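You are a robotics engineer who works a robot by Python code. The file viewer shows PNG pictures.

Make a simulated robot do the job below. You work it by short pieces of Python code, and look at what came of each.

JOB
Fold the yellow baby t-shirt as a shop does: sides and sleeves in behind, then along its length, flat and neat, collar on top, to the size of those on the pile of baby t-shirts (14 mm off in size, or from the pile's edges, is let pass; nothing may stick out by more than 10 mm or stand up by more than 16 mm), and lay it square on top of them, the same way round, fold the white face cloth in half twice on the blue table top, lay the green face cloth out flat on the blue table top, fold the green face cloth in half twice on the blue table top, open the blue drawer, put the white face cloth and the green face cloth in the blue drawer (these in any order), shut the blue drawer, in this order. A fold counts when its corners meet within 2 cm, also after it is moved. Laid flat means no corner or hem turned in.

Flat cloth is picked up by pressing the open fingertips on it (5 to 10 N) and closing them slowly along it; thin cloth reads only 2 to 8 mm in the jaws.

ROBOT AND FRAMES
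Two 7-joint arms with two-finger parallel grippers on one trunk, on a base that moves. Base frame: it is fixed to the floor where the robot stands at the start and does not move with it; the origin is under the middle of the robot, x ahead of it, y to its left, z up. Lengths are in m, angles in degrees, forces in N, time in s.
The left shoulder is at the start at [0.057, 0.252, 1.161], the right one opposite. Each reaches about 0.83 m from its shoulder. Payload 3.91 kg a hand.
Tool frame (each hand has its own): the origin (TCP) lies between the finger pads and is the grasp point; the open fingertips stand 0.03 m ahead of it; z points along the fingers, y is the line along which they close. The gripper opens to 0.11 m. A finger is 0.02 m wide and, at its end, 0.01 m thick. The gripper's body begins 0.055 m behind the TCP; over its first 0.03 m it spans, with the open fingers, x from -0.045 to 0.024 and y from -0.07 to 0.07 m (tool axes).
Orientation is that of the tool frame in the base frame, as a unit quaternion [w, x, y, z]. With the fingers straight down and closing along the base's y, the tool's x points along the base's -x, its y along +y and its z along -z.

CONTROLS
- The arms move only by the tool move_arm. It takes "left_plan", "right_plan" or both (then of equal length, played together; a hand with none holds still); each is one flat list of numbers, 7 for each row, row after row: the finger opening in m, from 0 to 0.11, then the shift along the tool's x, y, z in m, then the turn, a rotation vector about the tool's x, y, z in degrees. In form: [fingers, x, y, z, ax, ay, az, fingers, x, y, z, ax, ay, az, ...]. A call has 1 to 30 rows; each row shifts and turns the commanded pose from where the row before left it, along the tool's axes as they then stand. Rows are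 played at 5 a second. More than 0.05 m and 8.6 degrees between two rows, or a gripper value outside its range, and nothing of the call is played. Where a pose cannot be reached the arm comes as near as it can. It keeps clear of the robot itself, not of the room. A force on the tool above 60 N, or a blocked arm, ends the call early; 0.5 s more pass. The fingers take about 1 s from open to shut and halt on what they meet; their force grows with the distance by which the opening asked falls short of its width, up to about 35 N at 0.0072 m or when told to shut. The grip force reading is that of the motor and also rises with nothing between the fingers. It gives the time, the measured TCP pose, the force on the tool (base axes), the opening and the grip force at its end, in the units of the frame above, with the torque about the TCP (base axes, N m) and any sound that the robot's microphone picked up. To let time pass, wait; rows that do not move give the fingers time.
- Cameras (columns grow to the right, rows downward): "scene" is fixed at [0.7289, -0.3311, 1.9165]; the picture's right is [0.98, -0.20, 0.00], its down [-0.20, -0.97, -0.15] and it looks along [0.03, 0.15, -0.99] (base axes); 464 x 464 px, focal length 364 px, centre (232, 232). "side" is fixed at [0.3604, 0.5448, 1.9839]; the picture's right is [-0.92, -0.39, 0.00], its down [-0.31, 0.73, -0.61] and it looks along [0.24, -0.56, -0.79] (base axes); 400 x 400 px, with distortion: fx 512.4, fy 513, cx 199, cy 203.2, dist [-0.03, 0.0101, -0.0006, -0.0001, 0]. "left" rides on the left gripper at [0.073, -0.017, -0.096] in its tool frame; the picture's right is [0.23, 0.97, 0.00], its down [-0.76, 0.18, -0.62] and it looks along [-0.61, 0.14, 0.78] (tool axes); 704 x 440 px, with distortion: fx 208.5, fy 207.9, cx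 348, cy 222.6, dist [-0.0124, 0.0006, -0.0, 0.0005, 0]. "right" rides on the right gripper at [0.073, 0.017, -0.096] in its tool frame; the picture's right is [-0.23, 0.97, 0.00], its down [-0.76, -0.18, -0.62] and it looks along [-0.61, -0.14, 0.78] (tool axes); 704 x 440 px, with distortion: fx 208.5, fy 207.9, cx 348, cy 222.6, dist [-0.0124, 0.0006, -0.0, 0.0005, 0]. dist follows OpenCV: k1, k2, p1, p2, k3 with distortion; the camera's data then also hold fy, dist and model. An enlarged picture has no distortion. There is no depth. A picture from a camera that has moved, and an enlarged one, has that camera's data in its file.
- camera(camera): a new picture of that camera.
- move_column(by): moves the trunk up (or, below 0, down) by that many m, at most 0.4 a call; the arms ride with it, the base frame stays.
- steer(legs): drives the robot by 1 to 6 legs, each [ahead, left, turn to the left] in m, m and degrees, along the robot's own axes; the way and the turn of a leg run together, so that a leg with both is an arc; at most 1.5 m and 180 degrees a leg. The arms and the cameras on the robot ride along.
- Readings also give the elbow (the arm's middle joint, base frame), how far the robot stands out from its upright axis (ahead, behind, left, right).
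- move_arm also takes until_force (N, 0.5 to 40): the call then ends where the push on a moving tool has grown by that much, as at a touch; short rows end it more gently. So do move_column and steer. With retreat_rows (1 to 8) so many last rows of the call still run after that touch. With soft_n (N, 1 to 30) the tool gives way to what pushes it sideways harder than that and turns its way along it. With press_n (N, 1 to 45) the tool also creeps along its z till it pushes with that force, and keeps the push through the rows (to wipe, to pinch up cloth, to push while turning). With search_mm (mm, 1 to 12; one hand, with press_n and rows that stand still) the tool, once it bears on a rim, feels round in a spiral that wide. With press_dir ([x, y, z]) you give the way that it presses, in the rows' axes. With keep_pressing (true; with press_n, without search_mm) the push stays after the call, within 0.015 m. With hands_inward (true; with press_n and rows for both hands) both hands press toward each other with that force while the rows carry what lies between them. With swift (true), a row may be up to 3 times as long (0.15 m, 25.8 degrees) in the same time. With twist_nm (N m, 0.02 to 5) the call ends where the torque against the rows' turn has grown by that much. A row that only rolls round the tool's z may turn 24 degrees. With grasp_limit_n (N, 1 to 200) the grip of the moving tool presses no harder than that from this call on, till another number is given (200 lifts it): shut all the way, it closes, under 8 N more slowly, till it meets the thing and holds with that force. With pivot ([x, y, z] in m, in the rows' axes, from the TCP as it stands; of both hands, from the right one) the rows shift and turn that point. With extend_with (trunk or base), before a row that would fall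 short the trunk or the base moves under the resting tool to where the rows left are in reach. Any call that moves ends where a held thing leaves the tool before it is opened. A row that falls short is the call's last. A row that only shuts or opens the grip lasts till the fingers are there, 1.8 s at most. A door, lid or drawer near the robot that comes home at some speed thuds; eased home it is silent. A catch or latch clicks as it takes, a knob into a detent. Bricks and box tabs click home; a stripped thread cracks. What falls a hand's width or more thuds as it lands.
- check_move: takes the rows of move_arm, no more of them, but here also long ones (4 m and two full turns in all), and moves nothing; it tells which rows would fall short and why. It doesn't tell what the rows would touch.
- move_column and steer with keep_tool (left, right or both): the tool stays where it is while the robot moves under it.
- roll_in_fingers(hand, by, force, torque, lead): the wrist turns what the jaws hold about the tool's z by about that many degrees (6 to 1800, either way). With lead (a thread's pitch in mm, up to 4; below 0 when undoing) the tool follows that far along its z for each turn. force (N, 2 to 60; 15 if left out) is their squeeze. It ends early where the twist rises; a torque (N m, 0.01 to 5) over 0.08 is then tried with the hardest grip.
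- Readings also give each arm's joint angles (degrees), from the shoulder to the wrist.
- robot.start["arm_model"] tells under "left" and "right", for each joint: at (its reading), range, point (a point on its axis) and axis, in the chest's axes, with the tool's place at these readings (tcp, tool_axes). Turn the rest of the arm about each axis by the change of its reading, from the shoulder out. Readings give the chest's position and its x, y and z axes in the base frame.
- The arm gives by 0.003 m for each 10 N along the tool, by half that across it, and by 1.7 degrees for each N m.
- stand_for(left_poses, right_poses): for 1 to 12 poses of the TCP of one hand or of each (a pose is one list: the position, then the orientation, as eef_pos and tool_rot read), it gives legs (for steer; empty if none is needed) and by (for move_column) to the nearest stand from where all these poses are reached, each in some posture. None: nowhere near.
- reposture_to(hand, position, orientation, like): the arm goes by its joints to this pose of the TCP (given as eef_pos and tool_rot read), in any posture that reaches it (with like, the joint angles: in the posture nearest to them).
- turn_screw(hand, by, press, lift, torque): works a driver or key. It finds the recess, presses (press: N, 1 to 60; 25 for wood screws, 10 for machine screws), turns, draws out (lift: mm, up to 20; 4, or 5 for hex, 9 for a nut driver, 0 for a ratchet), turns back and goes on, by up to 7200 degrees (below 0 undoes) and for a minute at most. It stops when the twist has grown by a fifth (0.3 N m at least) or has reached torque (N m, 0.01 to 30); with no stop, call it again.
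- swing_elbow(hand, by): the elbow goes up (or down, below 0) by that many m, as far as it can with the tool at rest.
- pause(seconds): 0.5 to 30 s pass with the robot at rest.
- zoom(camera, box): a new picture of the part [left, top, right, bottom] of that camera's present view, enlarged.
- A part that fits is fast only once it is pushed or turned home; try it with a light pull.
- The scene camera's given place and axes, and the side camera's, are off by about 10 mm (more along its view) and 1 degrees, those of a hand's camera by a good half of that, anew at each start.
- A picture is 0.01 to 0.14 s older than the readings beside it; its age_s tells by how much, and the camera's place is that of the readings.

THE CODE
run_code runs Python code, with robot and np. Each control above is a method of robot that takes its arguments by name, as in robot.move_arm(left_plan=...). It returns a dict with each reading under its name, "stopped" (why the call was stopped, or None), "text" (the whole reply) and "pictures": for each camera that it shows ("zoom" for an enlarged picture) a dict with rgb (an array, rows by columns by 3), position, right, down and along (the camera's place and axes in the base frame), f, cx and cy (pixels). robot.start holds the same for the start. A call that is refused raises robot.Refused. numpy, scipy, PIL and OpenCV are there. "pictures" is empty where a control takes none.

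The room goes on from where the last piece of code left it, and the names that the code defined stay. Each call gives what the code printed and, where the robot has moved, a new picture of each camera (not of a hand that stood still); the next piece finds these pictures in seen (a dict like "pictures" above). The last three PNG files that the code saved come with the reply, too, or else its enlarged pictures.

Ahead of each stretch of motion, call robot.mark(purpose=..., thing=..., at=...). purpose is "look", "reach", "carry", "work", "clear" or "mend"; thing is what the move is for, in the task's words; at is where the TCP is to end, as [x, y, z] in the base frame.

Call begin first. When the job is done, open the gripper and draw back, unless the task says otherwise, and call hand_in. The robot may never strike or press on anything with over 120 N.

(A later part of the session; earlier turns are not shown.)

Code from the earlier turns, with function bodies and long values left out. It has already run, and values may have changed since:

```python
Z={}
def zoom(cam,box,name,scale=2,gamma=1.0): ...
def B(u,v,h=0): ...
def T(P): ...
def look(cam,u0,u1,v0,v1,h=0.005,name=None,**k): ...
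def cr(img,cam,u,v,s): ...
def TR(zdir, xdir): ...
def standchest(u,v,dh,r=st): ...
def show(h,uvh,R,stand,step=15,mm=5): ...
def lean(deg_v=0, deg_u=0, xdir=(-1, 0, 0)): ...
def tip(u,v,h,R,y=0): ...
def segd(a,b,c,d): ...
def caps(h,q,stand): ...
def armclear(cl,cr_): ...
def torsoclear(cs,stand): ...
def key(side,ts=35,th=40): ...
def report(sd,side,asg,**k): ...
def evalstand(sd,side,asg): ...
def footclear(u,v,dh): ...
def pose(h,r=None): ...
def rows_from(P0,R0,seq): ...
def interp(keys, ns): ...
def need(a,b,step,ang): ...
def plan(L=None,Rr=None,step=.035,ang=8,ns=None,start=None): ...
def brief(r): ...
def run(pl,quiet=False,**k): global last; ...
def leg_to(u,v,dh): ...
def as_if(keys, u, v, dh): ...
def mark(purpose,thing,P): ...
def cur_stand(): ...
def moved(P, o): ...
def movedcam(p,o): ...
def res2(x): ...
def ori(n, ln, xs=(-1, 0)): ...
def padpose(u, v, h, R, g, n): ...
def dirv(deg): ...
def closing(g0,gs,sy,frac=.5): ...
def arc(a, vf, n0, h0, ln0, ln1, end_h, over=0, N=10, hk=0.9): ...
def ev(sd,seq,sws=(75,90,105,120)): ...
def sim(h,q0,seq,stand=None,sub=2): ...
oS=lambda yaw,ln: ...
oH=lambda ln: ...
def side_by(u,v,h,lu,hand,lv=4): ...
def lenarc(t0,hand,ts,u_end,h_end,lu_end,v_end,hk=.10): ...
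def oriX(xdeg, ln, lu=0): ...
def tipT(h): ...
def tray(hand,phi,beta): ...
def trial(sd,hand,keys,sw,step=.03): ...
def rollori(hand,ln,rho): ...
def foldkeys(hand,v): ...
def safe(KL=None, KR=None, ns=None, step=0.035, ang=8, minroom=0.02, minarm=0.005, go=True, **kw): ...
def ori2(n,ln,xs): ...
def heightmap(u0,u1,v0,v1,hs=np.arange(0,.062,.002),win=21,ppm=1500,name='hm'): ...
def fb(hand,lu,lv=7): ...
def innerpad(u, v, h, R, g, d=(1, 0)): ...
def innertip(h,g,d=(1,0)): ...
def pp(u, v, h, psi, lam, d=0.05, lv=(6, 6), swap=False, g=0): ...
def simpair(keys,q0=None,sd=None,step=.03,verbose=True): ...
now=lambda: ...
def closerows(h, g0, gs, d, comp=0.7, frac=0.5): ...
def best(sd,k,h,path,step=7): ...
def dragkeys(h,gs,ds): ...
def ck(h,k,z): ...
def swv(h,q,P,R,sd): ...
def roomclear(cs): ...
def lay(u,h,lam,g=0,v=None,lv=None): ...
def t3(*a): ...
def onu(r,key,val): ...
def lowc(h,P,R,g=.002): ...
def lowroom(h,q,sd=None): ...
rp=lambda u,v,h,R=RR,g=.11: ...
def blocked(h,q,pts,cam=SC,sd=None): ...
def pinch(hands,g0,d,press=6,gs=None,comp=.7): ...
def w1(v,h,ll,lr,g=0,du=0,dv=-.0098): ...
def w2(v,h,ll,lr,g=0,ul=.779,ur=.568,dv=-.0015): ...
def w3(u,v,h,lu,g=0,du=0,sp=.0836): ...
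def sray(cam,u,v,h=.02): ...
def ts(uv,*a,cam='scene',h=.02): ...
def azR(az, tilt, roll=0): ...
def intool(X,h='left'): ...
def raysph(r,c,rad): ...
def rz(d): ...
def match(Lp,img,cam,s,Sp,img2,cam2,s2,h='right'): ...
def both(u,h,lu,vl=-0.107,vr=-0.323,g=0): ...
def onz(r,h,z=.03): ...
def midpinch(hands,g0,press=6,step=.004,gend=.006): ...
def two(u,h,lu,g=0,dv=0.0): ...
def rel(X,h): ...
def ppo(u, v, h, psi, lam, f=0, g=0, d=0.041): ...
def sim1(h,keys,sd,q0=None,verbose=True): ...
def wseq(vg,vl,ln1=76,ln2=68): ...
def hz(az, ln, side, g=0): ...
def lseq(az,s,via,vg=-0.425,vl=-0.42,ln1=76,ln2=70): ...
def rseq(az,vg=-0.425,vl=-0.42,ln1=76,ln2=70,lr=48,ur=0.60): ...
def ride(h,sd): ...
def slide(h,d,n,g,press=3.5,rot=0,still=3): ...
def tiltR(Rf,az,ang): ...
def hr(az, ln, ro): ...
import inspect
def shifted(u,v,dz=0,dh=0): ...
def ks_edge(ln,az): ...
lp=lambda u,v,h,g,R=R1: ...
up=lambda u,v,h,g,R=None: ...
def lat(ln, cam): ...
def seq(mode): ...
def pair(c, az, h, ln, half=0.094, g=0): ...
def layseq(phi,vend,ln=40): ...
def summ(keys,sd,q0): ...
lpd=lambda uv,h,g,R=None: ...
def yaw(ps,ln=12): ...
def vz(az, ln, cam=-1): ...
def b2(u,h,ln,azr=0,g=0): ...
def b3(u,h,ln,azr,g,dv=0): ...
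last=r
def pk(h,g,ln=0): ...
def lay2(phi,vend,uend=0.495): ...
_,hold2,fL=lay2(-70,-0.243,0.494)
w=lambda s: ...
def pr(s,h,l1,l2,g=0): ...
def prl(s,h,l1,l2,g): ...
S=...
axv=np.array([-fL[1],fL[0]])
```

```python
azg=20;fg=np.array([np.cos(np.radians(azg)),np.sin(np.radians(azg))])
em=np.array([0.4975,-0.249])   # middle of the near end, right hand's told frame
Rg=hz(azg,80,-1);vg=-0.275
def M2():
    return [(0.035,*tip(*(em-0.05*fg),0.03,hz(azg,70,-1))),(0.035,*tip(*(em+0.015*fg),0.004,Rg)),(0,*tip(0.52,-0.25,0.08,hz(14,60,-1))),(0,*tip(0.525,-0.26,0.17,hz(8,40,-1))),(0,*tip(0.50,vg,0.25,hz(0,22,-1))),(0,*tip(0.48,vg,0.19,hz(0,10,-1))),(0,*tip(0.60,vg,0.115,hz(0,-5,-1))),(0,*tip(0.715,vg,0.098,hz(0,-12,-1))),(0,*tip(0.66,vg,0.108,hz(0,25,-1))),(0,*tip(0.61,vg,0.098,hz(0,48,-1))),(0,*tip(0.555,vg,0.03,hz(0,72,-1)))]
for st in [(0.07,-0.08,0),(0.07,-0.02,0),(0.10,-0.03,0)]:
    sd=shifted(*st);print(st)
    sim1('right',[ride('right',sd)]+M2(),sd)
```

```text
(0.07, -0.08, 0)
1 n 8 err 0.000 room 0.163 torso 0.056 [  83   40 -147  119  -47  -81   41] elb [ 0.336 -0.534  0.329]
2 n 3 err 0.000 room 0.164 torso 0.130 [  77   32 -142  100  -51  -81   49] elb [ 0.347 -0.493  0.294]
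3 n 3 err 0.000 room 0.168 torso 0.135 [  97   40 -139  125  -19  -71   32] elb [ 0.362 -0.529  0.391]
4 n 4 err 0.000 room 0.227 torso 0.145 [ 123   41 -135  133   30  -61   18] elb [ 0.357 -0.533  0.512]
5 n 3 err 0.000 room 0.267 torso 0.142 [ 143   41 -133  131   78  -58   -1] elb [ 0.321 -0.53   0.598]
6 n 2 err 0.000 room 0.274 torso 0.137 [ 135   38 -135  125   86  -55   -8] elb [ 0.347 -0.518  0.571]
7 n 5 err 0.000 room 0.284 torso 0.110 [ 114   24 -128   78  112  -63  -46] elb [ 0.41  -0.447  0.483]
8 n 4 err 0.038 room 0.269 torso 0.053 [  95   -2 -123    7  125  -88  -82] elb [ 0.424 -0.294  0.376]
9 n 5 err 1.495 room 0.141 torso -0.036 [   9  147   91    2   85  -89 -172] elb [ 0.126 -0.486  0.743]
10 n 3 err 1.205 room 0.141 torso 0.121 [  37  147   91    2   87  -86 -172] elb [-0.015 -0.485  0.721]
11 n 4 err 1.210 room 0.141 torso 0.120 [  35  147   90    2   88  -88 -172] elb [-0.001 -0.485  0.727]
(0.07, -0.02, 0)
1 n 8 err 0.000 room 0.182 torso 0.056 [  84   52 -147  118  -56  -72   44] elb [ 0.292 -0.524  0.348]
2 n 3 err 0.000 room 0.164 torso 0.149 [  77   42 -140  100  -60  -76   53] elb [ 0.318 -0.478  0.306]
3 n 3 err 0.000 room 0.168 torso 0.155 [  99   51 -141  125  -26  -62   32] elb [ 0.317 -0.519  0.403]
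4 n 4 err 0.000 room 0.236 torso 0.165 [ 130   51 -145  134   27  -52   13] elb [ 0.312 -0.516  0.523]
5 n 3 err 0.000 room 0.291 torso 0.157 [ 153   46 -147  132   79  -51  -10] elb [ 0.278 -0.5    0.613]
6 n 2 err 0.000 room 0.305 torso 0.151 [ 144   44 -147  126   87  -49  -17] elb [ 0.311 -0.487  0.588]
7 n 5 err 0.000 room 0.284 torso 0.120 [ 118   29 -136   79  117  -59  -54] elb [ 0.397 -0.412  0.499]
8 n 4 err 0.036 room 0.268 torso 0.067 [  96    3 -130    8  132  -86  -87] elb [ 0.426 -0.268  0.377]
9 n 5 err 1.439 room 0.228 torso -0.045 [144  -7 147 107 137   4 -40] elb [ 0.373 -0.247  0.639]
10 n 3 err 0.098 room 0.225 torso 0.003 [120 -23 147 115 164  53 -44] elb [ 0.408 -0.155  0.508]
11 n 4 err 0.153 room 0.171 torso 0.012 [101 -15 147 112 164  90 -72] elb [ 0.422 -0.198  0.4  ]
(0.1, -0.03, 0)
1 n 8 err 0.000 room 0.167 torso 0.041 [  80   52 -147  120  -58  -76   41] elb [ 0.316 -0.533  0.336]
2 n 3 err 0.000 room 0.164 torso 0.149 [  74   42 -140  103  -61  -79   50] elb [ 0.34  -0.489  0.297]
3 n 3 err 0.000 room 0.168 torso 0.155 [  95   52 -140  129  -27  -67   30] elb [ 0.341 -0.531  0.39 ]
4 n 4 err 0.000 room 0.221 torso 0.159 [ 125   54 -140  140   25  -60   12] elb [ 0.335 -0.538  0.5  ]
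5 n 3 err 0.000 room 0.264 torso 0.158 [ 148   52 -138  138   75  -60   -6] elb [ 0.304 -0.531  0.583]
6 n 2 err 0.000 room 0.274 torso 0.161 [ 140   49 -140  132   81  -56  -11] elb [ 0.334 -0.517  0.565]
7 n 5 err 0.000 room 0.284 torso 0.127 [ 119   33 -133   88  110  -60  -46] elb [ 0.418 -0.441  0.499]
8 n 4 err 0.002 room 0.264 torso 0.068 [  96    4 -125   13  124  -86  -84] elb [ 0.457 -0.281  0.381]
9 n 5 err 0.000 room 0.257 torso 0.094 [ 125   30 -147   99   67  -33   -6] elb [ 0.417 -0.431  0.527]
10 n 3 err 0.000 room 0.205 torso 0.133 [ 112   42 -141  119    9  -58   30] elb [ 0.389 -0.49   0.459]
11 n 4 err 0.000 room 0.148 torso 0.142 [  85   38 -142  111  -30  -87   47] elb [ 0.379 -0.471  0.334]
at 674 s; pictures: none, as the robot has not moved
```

```python
def M2f():
    return [(0.035,*tip(*(em-0.05*fg),0.025,hz(azg,74,1))),(0.035,*tip(*(em+0.015*fg),0.004,hz(azg,80,1))),(0,*tip(0.52,-0.25,0.08,hz(16,66,1))),(0,*tip(0.525,-0.255,0.17,hz(12,58,1))),(0,*tip(0.51,-0.26,0.255,hr(8,52,20))),(0,*tip(0.49,-0.265,0.265,hr(4,42,95))),(0,*tip(0.485,vg,0.255,hz(0,25,-1))),(0,*tip(0.48,vg,0.19,hz(0,20,-1))),(0,*tip(0.60,vg,0.115,hz(0,20,-1))),(0,*tip(0.705,vg,0.098,hz(0,24,-1))),(0,*tip(0.66,vg,0.108,hz(0,36,-1))),(0,*tip(0.61,vg,0.098,hz(0,50,-1))),(0,*tip(0.555,vg,0.03,hz(0,72,-1)))]
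for st in [(0.07,-0.08,0),(0.08,-0.03,0)]:
    sd=shifted(*st);K=M2f()
    q0=sim('right',np.array([42,48,-92,110,-55,-65,-140.]),[K[0]]*8,sd)[-1][0];print(st,q0.round())
    sim1('right',K,sd,q0=q0)
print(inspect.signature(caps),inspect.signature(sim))
```

```text
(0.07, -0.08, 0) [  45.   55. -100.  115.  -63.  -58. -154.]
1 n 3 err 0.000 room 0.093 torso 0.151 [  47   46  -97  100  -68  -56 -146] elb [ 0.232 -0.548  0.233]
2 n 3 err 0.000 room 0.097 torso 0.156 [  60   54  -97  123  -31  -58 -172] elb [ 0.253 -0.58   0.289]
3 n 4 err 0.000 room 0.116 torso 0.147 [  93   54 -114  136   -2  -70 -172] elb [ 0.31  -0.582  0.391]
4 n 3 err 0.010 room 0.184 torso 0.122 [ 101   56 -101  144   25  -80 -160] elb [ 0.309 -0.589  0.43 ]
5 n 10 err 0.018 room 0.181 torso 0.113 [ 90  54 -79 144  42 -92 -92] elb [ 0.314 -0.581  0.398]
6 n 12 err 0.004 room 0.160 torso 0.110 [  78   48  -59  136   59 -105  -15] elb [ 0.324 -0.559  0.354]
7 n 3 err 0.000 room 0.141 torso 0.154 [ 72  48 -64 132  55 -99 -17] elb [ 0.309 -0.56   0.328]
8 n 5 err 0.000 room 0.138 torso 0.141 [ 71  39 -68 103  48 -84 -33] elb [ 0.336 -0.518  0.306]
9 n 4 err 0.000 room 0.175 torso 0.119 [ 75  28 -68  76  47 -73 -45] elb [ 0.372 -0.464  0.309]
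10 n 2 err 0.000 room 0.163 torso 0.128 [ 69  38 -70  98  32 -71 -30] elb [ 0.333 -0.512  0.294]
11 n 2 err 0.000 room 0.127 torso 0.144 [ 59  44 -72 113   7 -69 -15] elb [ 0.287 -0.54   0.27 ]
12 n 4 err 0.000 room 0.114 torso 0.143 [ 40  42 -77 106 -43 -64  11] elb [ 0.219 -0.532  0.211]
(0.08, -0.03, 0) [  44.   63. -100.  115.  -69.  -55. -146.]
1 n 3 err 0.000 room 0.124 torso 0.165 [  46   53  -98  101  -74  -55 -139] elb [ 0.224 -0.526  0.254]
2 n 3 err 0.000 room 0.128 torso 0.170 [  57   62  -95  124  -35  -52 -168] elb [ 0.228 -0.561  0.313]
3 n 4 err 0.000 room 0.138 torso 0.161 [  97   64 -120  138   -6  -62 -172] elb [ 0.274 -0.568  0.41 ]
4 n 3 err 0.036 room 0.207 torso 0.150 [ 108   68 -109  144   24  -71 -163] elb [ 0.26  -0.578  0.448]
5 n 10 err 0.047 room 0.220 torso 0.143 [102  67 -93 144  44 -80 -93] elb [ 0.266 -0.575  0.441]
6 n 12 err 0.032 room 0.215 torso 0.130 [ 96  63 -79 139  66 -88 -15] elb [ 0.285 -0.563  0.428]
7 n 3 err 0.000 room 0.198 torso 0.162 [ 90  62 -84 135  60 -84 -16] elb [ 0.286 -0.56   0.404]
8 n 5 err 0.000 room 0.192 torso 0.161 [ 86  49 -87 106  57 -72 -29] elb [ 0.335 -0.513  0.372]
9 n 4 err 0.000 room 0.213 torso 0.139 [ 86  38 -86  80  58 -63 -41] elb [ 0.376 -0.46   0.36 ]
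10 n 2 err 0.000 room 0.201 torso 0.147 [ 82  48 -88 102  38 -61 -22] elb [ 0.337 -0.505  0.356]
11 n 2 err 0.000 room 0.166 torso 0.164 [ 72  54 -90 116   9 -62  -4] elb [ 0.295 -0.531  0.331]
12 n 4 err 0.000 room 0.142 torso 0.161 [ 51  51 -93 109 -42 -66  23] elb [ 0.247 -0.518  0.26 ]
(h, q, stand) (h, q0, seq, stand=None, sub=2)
at 674 s; pictures: none, as the robot has not moved
```

```python
def M2f():
    return [(0.035,*tip(*(em-0.05*fg),0.025,hz(azg,76,1))),(0.035,*tip(*(em+0.015*fg),0.004,hz(azg,80,1))),(0,*tip(0.54,-0.24,0.08,hz(20,72,1))),(0,*tip(0.575,-0.235,0.17,hr(20,64,10))),(0,*tip(0.585,-0.245,0.255,hr(15,55,35))),(0,*tip(0.565,-0.26,0.268,hr(8,40,100))),(0,*tip(0.52,vg,0.262,hz(0,20,-1))),(0,*tip(0.485,vg,0.25,hz(0,16,-1))),(0,*tip(0.48,vg,0.19,hz(0,18,-1))),(0,*tip(0.60,vg,0.115,hz(0,20,-1))),(0,*tip(0.705,vg,0.098,hz(0,24,-1))),(0,*tip(0.555,vg,0.03,hz(0,72,-1)))]
sd=shifted(0.06,-0.08);K=M2f()
q0=sim('right',np.array([42,48,-92,110,-55,-65,-140.]),[K[0]]*8,sd)[-1][0];print(q0.round())
sim1('right',K,sd,q0=q0)
qa=np.array(last['right_joint angles'])
for t in np.linspace(0,1,9):
    q=qa+(q0-qa)*t;c=caps('right',q,sd);print(round(t,2),[T(x).round(3) for x in c[-1][:2]],round(roomclear(c),3),round(torsoclear(c,sd),3))
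```

```text
[  45.   54.  -99.  113.  -65.  -58. -152.]
1 n 3 err 0.000 room 0.094 torso 0.150 [  48   45  -97   99  -68  -55 -146] elb [ 0.226 -0.546  0.234]
2 n 3 err 0.000 room 0.103 torso 0.153 [  58   52  -94  115  -40  -51 -166] elb [ 0.246 -0.573  0.281]
3 n 4 err 0.000 room 0.108 torso 0.165 [  80   54  -98  125   -6  -53 -172] elb [ 0.288 -0.581  0.354]
4 n 4 err 0.000 room 0.154 torso 0.168 [  91   54  -88  129   26  -65 -162] elb [ 0.304 -0.581  0.396]
5 n 9 err 0.000 room 0.174 torso 0.160 [  85   49  -69  127   46  -85 -105] elb [ 0.318 -0.563  0.376]
6 n 12 err 0.000 room 0.169 torso 0.145 [  75   40  -51  123   60 -110  -26] elb [ 0.332 -0.528  0.332]
7 n 2 err 0.000 room 0.161 torso 0.146 [  73   41  -50  127   64 -112  -22] elb [ 0.324 -0.533  0.325]
8 n 3 err 0.000 room 0.138 torso 0.149 [  65   44  -55  129   54 -105  -23] elb [ 0.298 -0.544  0.299]
9 n 5 err 0.000 room 0.135 torso 0.134 [ 66  36 -59 100  45 -88 -38] elb [ 0.321 -0.504  0.283]
10 n 4 err 0.000 room 0.180 torso 0.112 [ 72  25 -60  73  43 -76 -50] elb [ 0.36  -0.448  0.293]
11 n 7 err 0.000 room 0.127 torso 0.117 [ 30  39 -63 105 -44 -56   2] elb [ 0.176 -0.517  0.186]
0.0 [array([ 0.339, -0.111,  0.169]), array([ 0.376, -0.125,  0.1  ])] 0.228 0.057
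0.12 [array([ 0.356, -0.097,  0.154]), array([ 0.395, -0.094,  0.084])] 0.205 0.075
0.25 [array([ 0.375, -0.095,  0.14 ]), array([ 0.419, -0.08 ,  0.075])] 0.185 0.09
0.38 [array([ 0.393, -0.106,  0.126]), array([ 0.444, -0.085,  0.068])] 0.161 0.104
0.5 [array([ 0.407, -0.131,  0.111]), array([ 0.465, -0.106,  0.061])] 0.132 0.117
0.62 [array([ 0.414, -0.165,  0.094]), array([ 0.478, -0.141,  0.053])] 0.115 0.129
0.75 [array([ 0.409, -0.207,  0.077]), array([ 0.479, -0.183,  0.045])] 0.115 0.142
0.88 [array([ 0.394, -0.251,  0.061]), array([ 0.466, -0.227,  0.036])] 0.106 0.14
1.0 [array([ 0.368, -0.296,  0.047]), array([ 0.441, -0.269,  0.027])] 0.084 0.144
at 674 s; pictures: none, as the robot has not moved
```

```python
mark('reach','green face cloth: its near end',B(0.484,-0.254,0.009))
r=safe([(0.032,*tip(0.68,-0.15,0.11,hz(-45,12,1))),(0.032,*tip(0.58,-0.09,0.14,hz(-20,26,1)))],None,ns=[4,4])
r=robot.steer(legs=[leg_to(0.06,-0.08,0)]);last=r;brief(r)
from scipy.spatial.transform import Rotation as Rot
def quat(R): x=Rot.from_matrix(R).as_quat();return [float(x[3]),*map(float,x[:3])]
P_,R_=tip(0.415,-0.279,0.06,hz(azg,74,1))
qt=sim('right',q0,[(0.033,P_,R_)]*6,cur_stand())[-1][0];print(qt.round())
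qa=np.array(last['right_joint angles']);sd=cur_stand()
for t in np.linspace(0,1,7):
    q=qa+(qt-qa)*t;c=caps('right',q,sd);print(round(t,2),T(c[-1][1]).round(3),round(roomclear(c),3),round(torsoclear(c,sd),3),round(armclear(caps('left',np.array(last['left_joint angles']),sd),c),3))
```

```text
hand room 0.157 rows 8 room 0.156 arm 0.104 every row is in reach OK
left tip [ 0.5806 -0.0898  0.1406] z [ 0.41 -0.15 -0.9 ] x [ 0.34  0.94 -0.  ] open 0.0305 grip 0.0 F [-1.1 -0.7  0.4] 
    q [90.4, 41.0, -95.9, 126.0, 47.6, -74.7, -18.6] elb [0.444 0.246 0.378]
right tip [ 0.4701 -0.25    0.0905] z [ 0.46 -0.17 -0.87] x [-0.34 -0.94  0.01] open 0.033 grip 0.0 F [ 0.2 -0.1  0.4] 
    q [106.4, 0.9, -125.1, 125.3, 54.8, -87.0, 62.9] elb [ 0.512 -0.435  0.44 ]
t 676.5 stopped None stand [ 0.15  -0.202] -0.2 chest [ 0.161 -0.2    0.453] [-0.482, 0.032]
["left joints allow a turn about the tool's z of: [190.0, -260.0]", 'stops so far: 3']
left tip [0.4892 0.0349 0.1406] z [ 0.41 -0.15 -0.9 ] x [ 0.34  0.94 -0.  ] open 0.0305 grip 0.0 F [-1.1 -0.9  0.5] 
    q [90.5, 40.9, -95.9, 125.9, 47.8, -74.7, -18.7] elb [0.353 0.37  0.378]
right tip [ 0.3791 -0.1254  0.0902] z [ 0.47 -0.17 -0.87] x [-0.34 -0.94  0.01] open 0.033 grip 0.0 F [0.2 0.2 0.1] 
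    q [106.3, 0.7, -125.3, 125.3, 54.6, -87.3, 63.2] elb [ 0.423 -0.309  0.44 ]
t 678.6 stopped None stand [ 0.062 -0.08 ] -0.2 chest [ 0.07  -0.076  0.453] [-0.482, 0.032]
['stops so far: 3']
[  45.   62. -100.  124.  -63.  -59. -157.]
0.0 [ 0.375 -0.124  0.099] 0.228 0.057 0.106
0.17 [ 0.392 -0.095  0.08 ] 0.203 0.083 0.09
0.33 [ 0.416 -0.094  0.07 ] 0.182 0.105 0.092
0.5 [ 0.438 -0.121  0.064] 0.156 0.12 0.125
0.67 [ 0.446 -0.17   0.06 ] 0.139 0.115 0.189
0.83 [ 0.436 -0.228  0.059] 0.099 0.111 0.237
1.0 [ 0.406 -0.282  0.063] 0.079 0.121 0.304
at 679 s; pictures: scene, right, left, side
```

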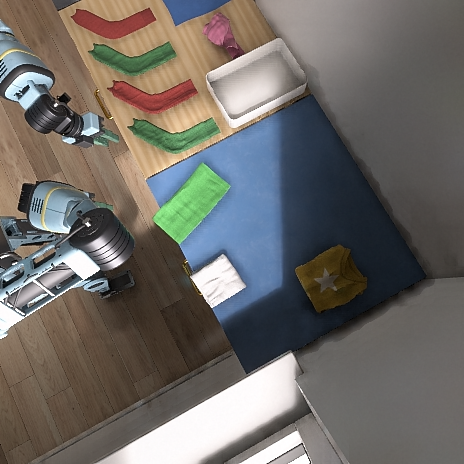

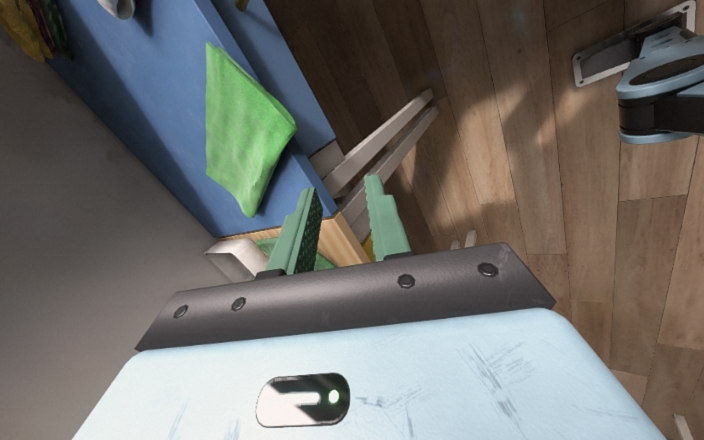

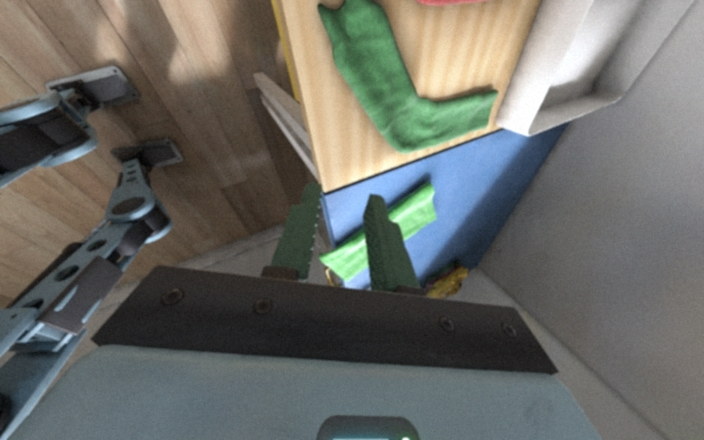

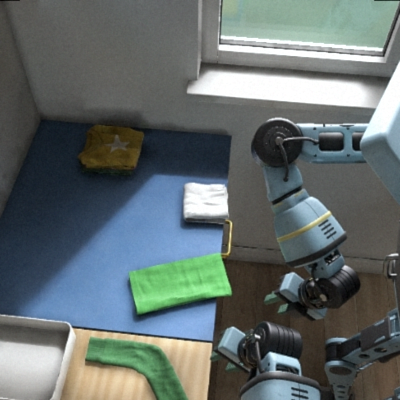

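```python
r=robot.reposture_to(hand='right',position=[float(x) for x in P_],orientation=quat(R_),like=[float(x) for x in qt]);last=r;brief(r)
Rg=hz(azg,82,1)
r=safe(None,[(0.038,*tip(*(em-0.045*fg),0.02,hz(azg,79,1))),(0.04,*tip(*(em-0.012*fg),0.002,Rg))],ns=[3,3])
zoom('right',[250,60,450,270],'b',scale=1.5,gamma=0.9);
look('scene',0.44,0.58,-0.32,-0.16,h=0.008,name='c',grid=0.01);
```

```text
left tip [0.4895 0.0347 0.1406] z [ 0.41 -0.15 -0.9 ] x [ 0.34  0.94 -0.  ] open 0.0305 grip 0.0 F [-1.  -1.   0.5] 
    q [90.4, 40.9, -95.9, 125.8, 47.8, -74.7, -18.8] elb [0.353 0.37  0.379]
right tip [ 0.4152 -0.2782  0.0601] z [ 0.9   0.33 -0.27] x [-0.34  0.94  0.  ] open 0.033 grip 0.0 F [0.4 0.1 0.2] 
    q [42.7, 61.8, -97.9, 124.2, -63.5, -58.5, -157.4] elb [ 0.17  -0.608  0.285]
t 684.7 stopped None stand [ 0.062 -0.08 ] -0.2 chest [ 0.07  -0.076  0.454] [-0.482, 0.032]
['stops so far: 3']
hand room 0.105 rows 6 room 0.078 arm 0.286 every row is in reach OK
left tip [0.4893 0.0345 0.1407] z [ 0.41 -0.15 -0.9 ] x [ 0.34  0.94 -0.  ] open 0.0305 grip 0.1 F [-0.9 -0.8  0.3] 
    q [90.4, 40.9, -95.9, 125.8, 47.8, -74.7, -18.8] elb [0.353 0.37  0.379]
right tip [ 0.4861 -0.2541  0.0021] z [ 0.93  0.34 -0.14] x [-0.34  0.94 -0.  ] open 0.0389 grip 0.0 F [ 0.2 -0.4  0.5] 
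    q [43.0, 47.3, -94.6, 99.8, -74.1, -56.5, -143.2] elb [ 0.203 -0.553  0.229]
t 686.5 stopped None stand [ 0.062 -0.08 ] -0.2 chest [ 0.07  -0.076  0.454] [-0.482, 0.032]
["right joints allow a turn about the tool's z of: [320.0, -30.0]", 'stops so far: 3']
at 686 s; pictures: scene, right, side, b.png, c.png
```

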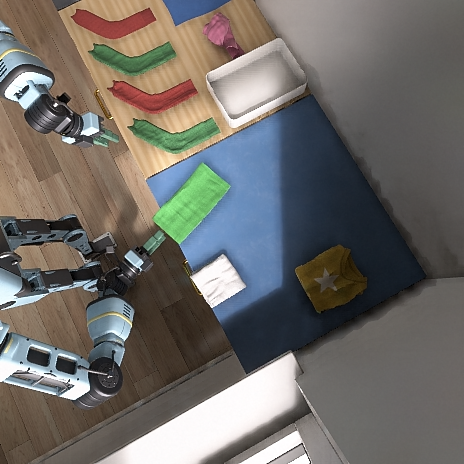

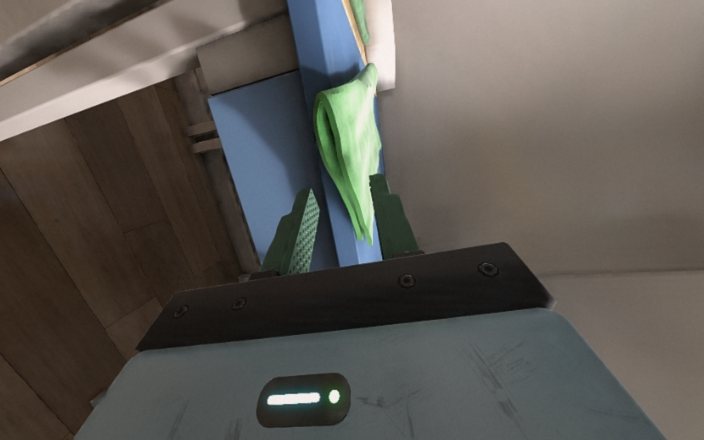

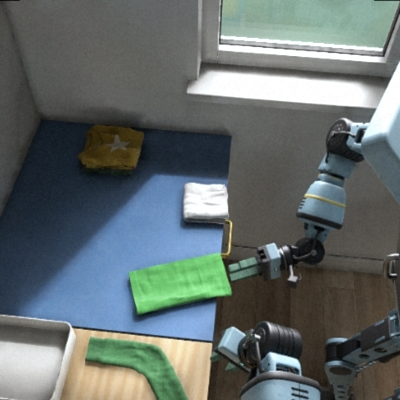

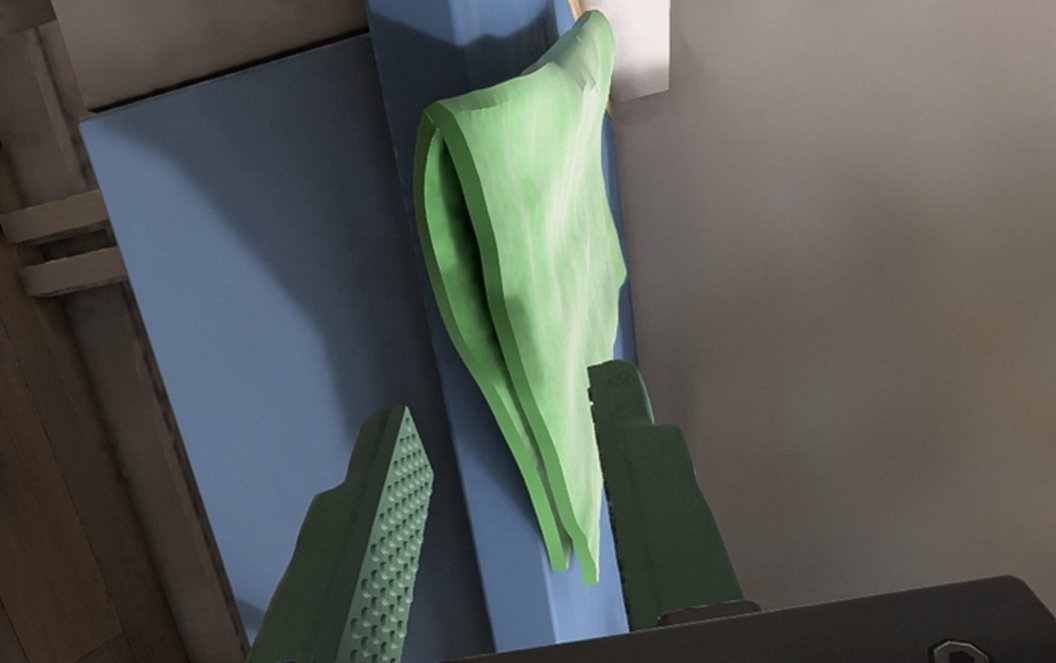

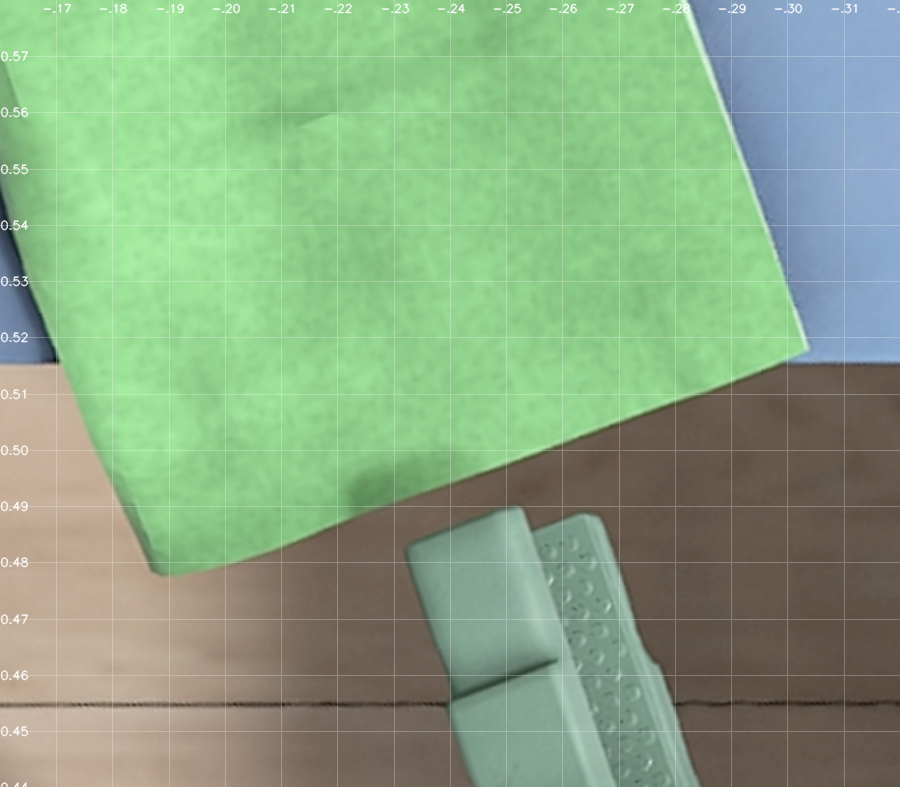

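```python
gpt=em+0.0135*fg+np.array([0,0.001])
r=safe(None,[(0.032,*tip(*gpt,0.002,Rg)),(0.015,*tip(*gpt,0.003,Rg))],ns=[3,2])
r=run({'right_plan':[0,0,0,0,0,0,0]})
zoom('right',[270,60,430,270],'b',scale=1.5,gamma=0.9);
look('scene',0.44,0.58,-0.32,-0.16,h=0.008,name='c',grid=0.01);
```

```text
hand room 0.081 rows 5 room 0.076 arm 0.267 every row is in reach OK
left tip [0.4895 0.0346 0.1406] z [ 0.41 -0.15 -0.9 ] x [ 0.34  0.94 -0.  ] open 0.0305 grip 0.1 F [-0.9 -0.8  0.3] 
    q [90.4, 40.9, -95.9, 125.8, 47.8, -74.7, -18.8] elb [0.353 0.37  0.379]
right tip [ 0.5106 -0.2434  0.0028] z [ 0.93  0.34 -0.14] x [-0.34  0.94 -0.  ] open 0.0151 grip 0.0 F [ 0.2 -0.1  0.3] 
    q [44.6, 44.8, -93.2, 97.1, -72.2, -54.2, -143.8] elb [ 0.215 -0.542  0.225]
t 688.0 stopped None stand [ 0.062 -0.08 ] -0.2 chest [ 0.07  -0.076  0.454] [-0.482, 0.032]
["right joints allow a turn about the tool's z of: [320.0, -30.0]", 'stops so far: 3']
left tip [0.4894 0.0346 0.1406] z [ 0.41 -0.15 -0.9 ] x [ 0.34  0.94 -0.  ] open 0.0305 grip 0.1 F [-0.8 -0.9  0.1] 
    q [90.4, 40.9, -95.9, 125.8, 47.8, -74.7, -18.8] elb [0.353 0.37  0.379]
right tip [ 0.5107 -0.2433  0.003 ] z [ 0.93  0.34 -0.14] x [-0.34  0.94 -0.  ] open 0.0062 grip 6.3 F [ 0.4 -0.   1.3] 
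    q [44.6, 44.8, -93.2, 97.1, -72.2, -54.2, -143.8] elb [ 0.215 -0.542  0.225]
t 693.2 stopped None stand [ 0.062 -0.08 ] -0.2 chest [ 0.07  -0.076  0.454] [-0.482, 0.032]
["right joints allow a turn about the tool's z of: [320.0, -30.0]", 'stops so far: 3']
at 693 s; pictures: scene, right, side, b.png, c.png
```

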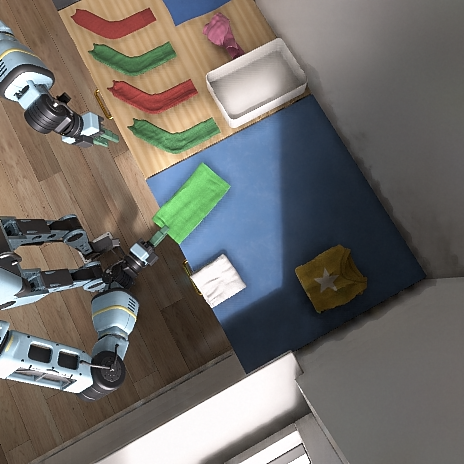

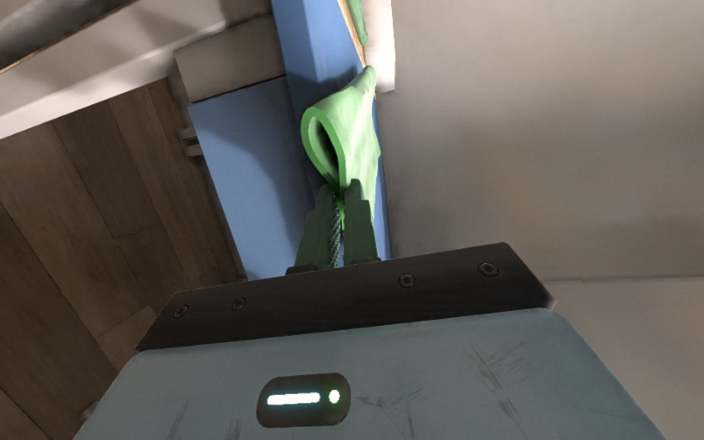

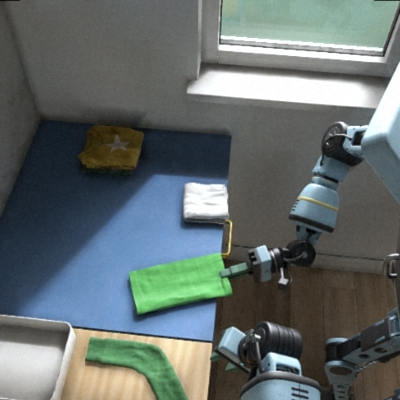

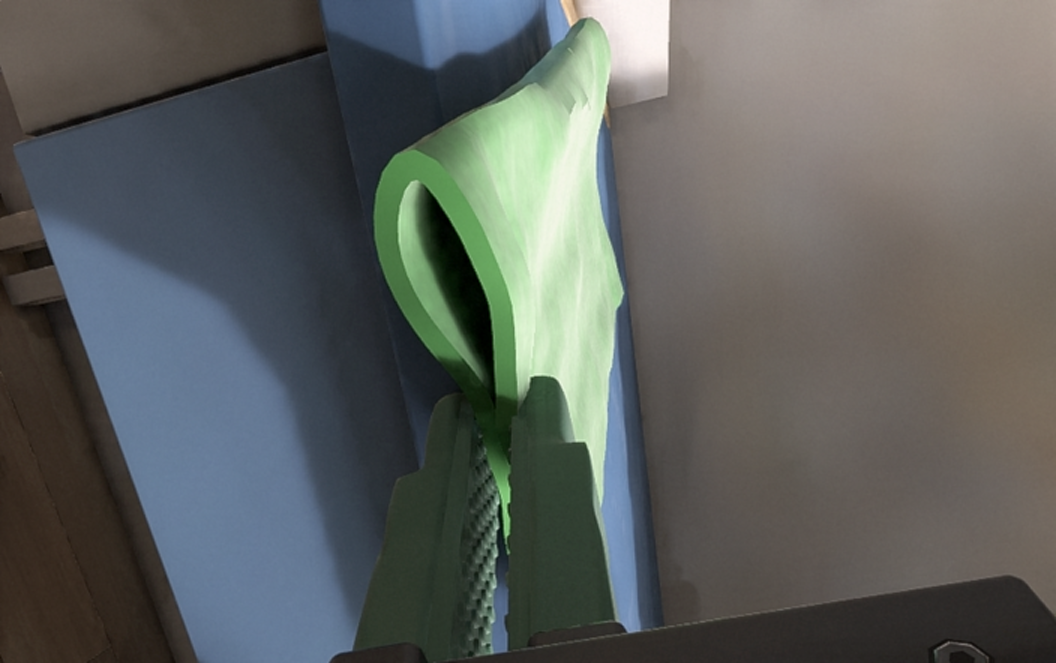

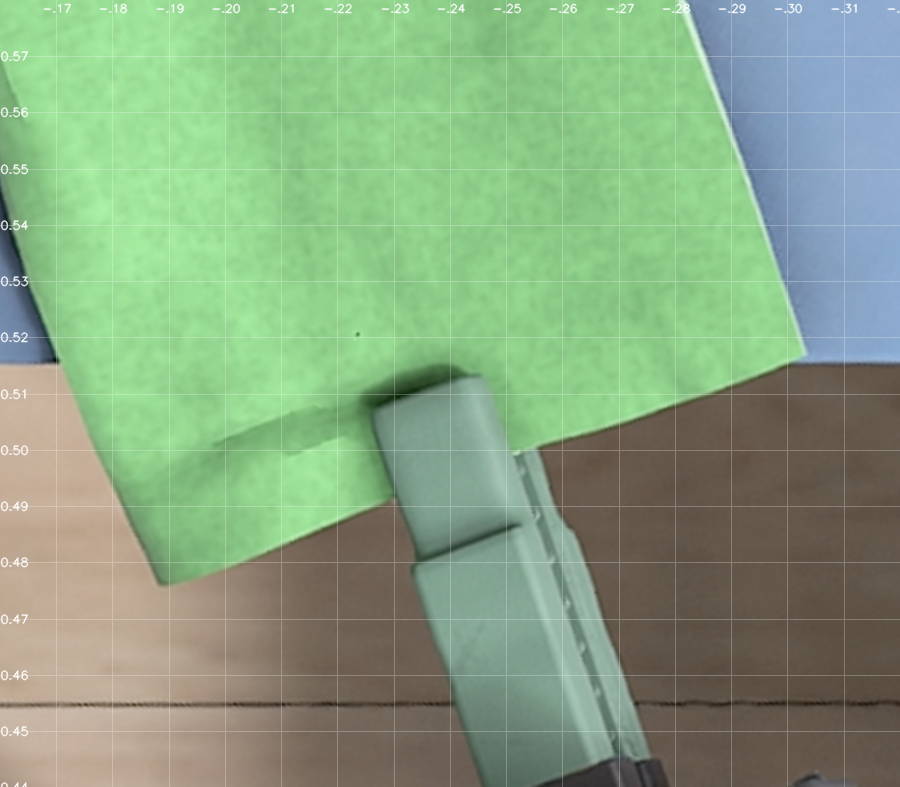

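```python
import inspect
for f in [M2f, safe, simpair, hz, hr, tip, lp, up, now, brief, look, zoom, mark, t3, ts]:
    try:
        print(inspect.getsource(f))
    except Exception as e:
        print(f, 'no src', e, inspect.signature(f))
print(tipT('right'), tipT('left'))
ks=M2f()
for k in ks: print(round(k[0],4), np.round(T(k[1]),3))
zoom('scene',[130,130,330,330],'s0.png',4);
```

```text
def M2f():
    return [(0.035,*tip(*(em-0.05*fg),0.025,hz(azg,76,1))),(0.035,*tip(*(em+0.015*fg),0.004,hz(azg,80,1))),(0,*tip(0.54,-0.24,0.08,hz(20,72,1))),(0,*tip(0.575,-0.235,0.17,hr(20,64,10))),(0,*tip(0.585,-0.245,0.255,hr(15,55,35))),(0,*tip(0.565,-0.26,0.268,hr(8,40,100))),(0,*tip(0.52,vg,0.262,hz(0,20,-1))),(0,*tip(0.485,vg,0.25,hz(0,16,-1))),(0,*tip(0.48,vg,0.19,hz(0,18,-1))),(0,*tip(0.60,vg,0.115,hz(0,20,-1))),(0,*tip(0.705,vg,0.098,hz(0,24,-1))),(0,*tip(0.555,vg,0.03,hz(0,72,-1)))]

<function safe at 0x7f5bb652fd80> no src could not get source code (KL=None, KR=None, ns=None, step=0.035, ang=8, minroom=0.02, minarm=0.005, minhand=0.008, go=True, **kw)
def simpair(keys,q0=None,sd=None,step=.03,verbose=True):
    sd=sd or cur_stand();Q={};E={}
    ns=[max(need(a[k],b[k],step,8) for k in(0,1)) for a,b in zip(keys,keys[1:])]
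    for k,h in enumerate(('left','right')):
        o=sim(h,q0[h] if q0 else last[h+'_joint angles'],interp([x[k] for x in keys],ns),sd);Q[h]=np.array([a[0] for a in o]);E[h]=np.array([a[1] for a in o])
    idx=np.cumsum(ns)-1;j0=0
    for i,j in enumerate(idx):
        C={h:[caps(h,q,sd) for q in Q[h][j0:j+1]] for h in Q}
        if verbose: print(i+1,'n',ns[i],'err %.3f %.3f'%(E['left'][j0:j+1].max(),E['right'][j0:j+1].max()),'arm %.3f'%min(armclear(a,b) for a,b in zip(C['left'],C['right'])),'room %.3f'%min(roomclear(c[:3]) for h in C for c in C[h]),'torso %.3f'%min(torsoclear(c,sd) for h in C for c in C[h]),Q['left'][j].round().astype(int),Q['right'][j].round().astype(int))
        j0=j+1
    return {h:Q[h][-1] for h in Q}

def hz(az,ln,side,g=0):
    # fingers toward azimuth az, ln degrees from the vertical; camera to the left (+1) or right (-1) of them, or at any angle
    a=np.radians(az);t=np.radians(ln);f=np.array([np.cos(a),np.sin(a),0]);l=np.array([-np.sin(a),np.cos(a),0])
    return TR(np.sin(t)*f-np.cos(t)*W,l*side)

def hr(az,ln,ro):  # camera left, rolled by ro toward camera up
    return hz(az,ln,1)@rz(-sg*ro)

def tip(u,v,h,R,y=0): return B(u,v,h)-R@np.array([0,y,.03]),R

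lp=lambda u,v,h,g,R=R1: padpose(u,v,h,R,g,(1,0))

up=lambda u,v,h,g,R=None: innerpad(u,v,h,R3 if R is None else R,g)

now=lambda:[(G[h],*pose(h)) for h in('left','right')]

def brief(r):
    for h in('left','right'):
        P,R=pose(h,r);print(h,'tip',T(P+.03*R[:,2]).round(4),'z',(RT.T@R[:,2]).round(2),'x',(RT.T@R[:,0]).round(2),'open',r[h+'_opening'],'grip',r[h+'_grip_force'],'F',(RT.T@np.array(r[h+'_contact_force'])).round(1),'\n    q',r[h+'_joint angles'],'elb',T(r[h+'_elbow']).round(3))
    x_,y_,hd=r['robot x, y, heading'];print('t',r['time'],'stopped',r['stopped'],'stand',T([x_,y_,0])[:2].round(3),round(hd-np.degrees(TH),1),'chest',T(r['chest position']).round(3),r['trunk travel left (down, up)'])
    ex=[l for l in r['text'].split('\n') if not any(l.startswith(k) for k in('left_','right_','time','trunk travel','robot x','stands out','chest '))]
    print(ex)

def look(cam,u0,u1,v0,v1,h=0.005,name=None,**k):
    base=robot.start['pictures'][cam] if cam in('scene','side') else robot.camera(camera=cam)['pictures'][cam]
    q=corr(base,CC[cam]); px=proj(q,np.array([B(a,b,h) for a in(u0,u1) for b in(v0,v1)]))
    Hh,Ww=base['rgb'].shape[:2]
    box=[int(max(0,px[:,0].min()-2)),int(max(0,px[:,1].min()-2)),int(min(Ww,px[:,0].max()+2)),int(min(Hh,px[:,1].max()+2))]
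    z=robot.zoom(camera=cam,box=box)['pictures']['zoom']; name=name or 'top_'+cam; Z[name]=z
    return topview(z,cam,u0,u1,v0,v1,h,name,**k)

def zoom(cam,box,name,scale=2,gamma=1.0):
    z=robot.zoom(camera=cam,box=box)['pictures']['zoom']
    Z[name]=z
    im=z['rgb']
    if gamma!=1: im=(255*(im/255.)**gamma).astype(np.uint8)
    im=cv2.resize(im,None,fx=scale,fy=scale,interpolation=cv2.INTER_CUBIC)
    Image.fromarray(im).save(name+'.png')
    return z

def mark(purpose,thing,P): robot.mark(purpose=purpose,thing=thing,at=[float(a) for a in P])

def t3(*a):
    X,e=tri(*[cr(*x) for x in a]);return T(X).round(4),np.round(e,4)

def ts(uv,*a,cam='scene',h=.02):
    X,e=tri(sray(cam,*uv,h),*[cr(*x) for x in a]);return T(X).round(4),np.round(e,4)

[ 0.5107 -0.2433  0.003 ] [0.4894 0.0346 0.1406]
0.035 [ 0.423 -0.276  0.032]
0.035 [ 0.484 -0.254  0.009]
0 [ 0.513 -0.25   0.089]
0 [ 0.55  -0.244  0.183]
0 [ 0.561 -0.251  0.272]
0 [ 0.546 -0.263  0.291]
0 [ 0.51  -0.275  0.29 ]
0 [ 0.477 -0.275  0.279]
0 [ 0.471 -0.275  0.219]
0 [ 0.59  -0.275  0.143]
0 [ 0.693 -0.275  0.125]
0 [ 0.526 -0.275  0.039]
at 693 s; pictures: s0.png.png
```

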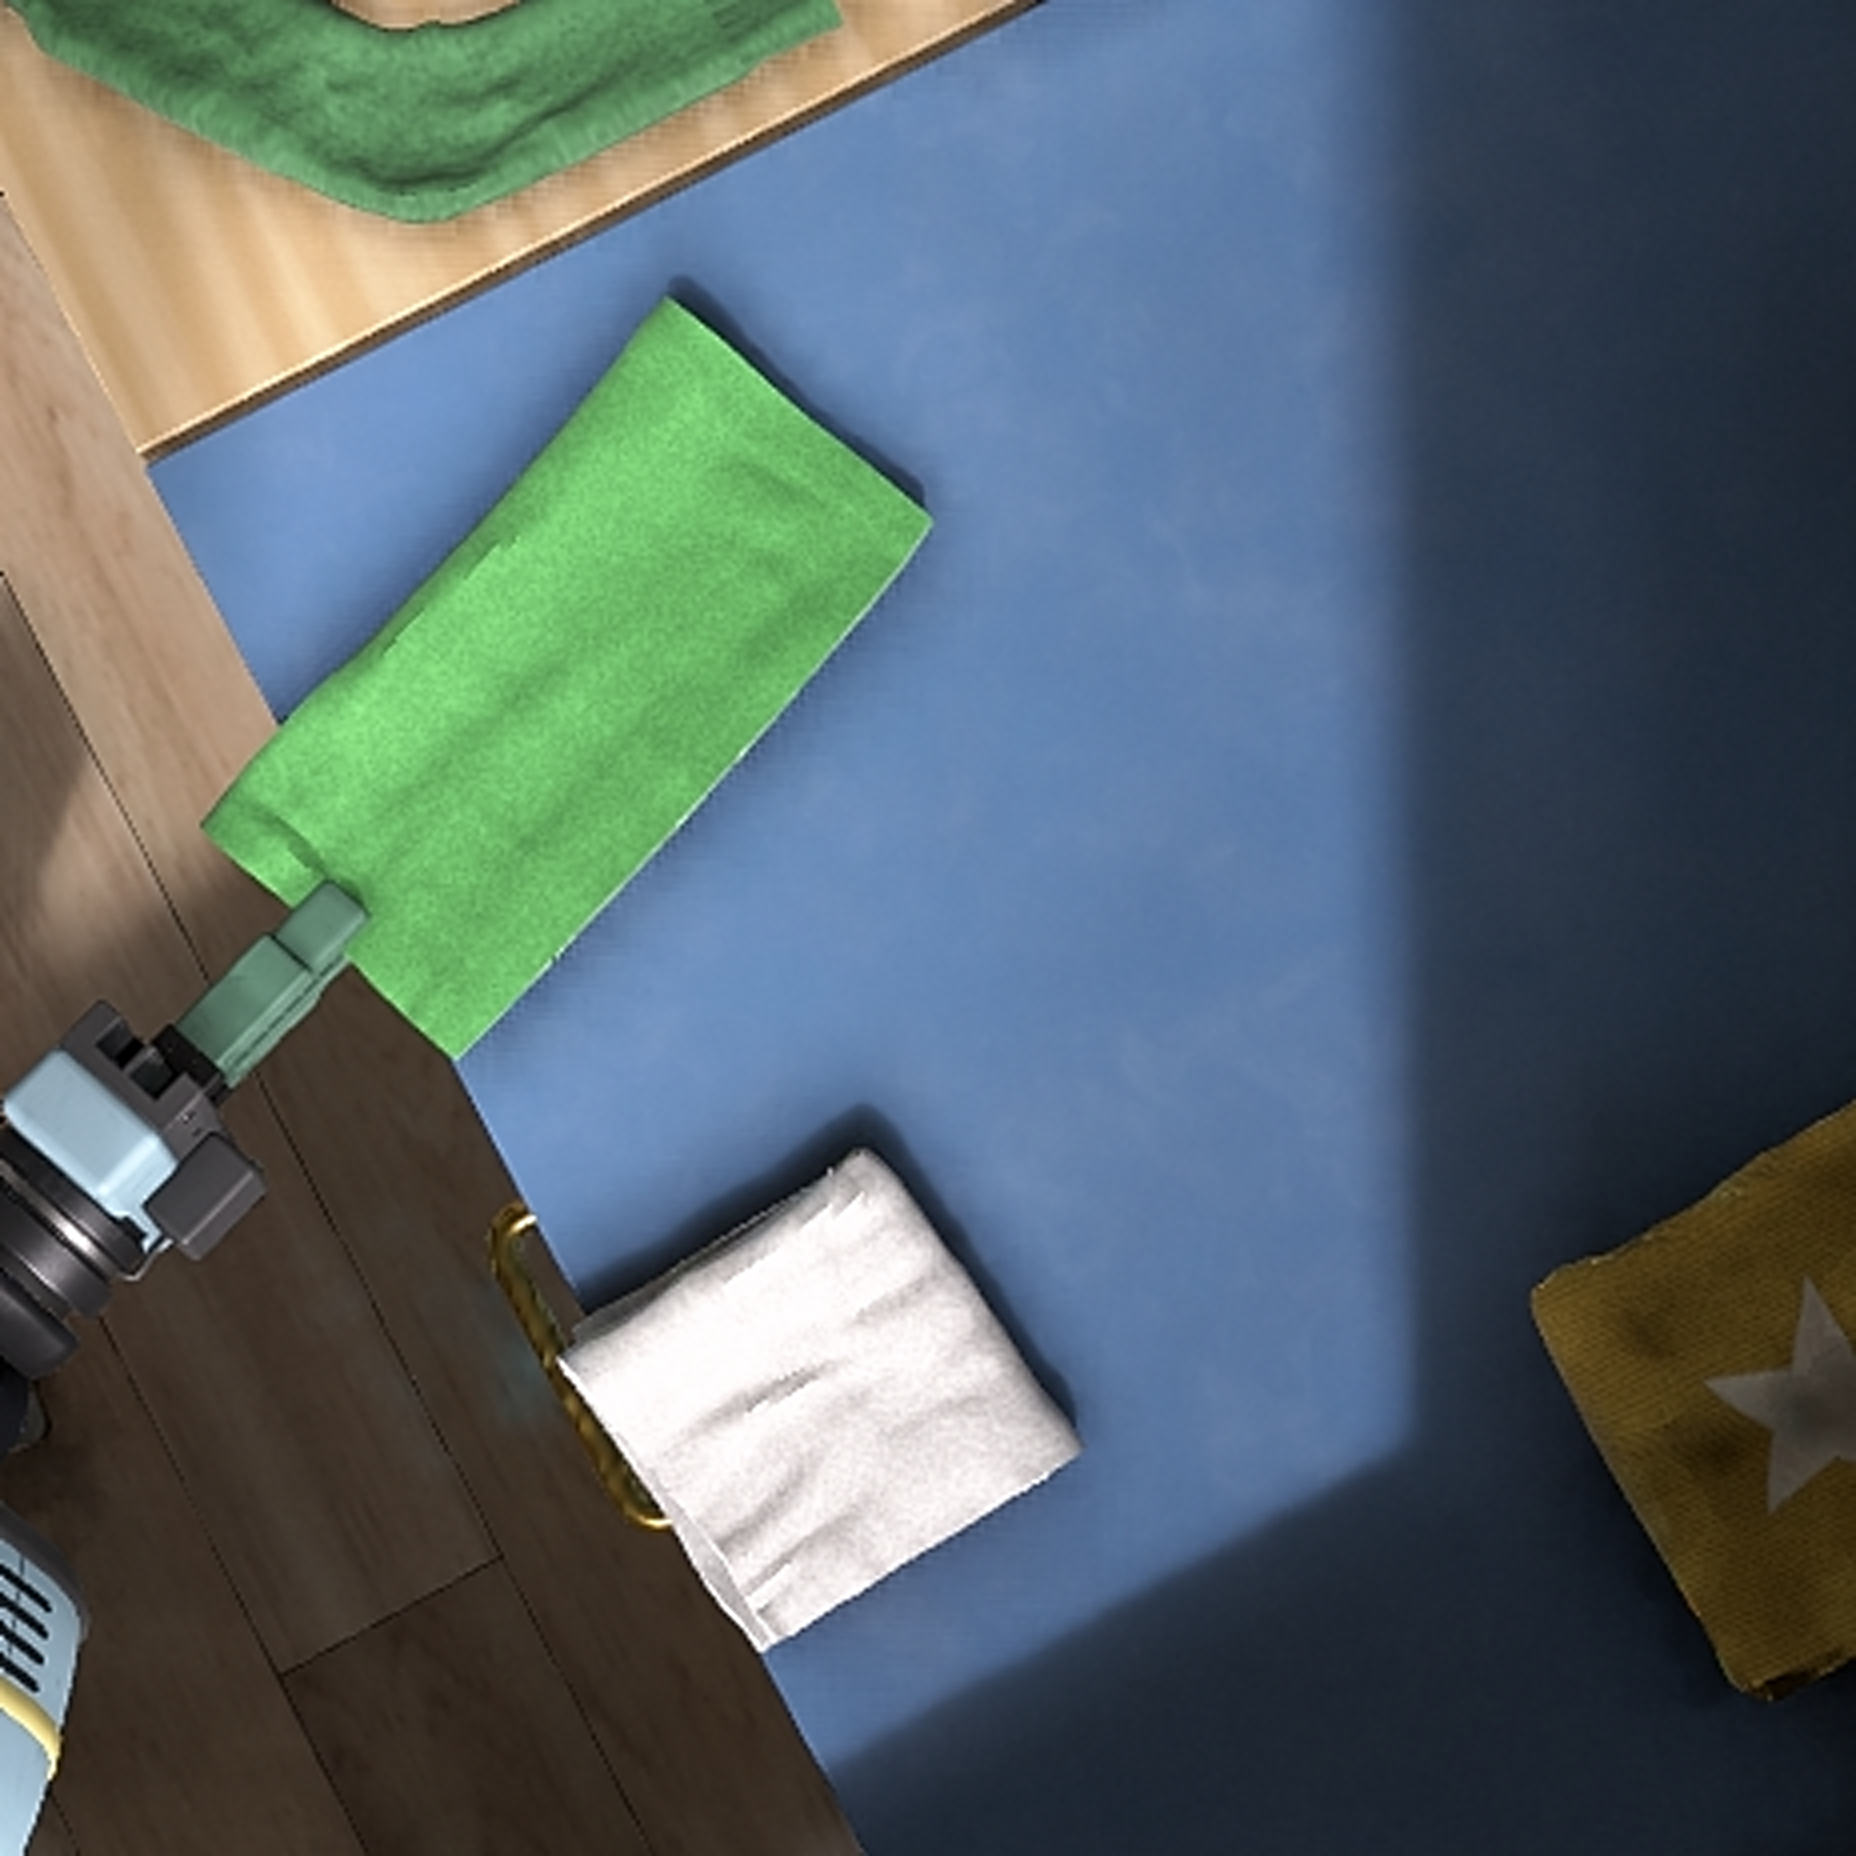

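```python
ks=M2f()[2:8]
mark('work','fold the green face cloth in half a second time',ks[-1][1])
o=safe(None,ks,go=False)
print(o)
```

```text
hand room 0.076 rows 32 room 0.075 arm 0.189 too many rows NOT MOVED
{'right': array([  73.,   42.,  -50.,  127.,   64., -112.,  -22.])}
None
at 693 s; pictures: none, as the robot has not moved
```

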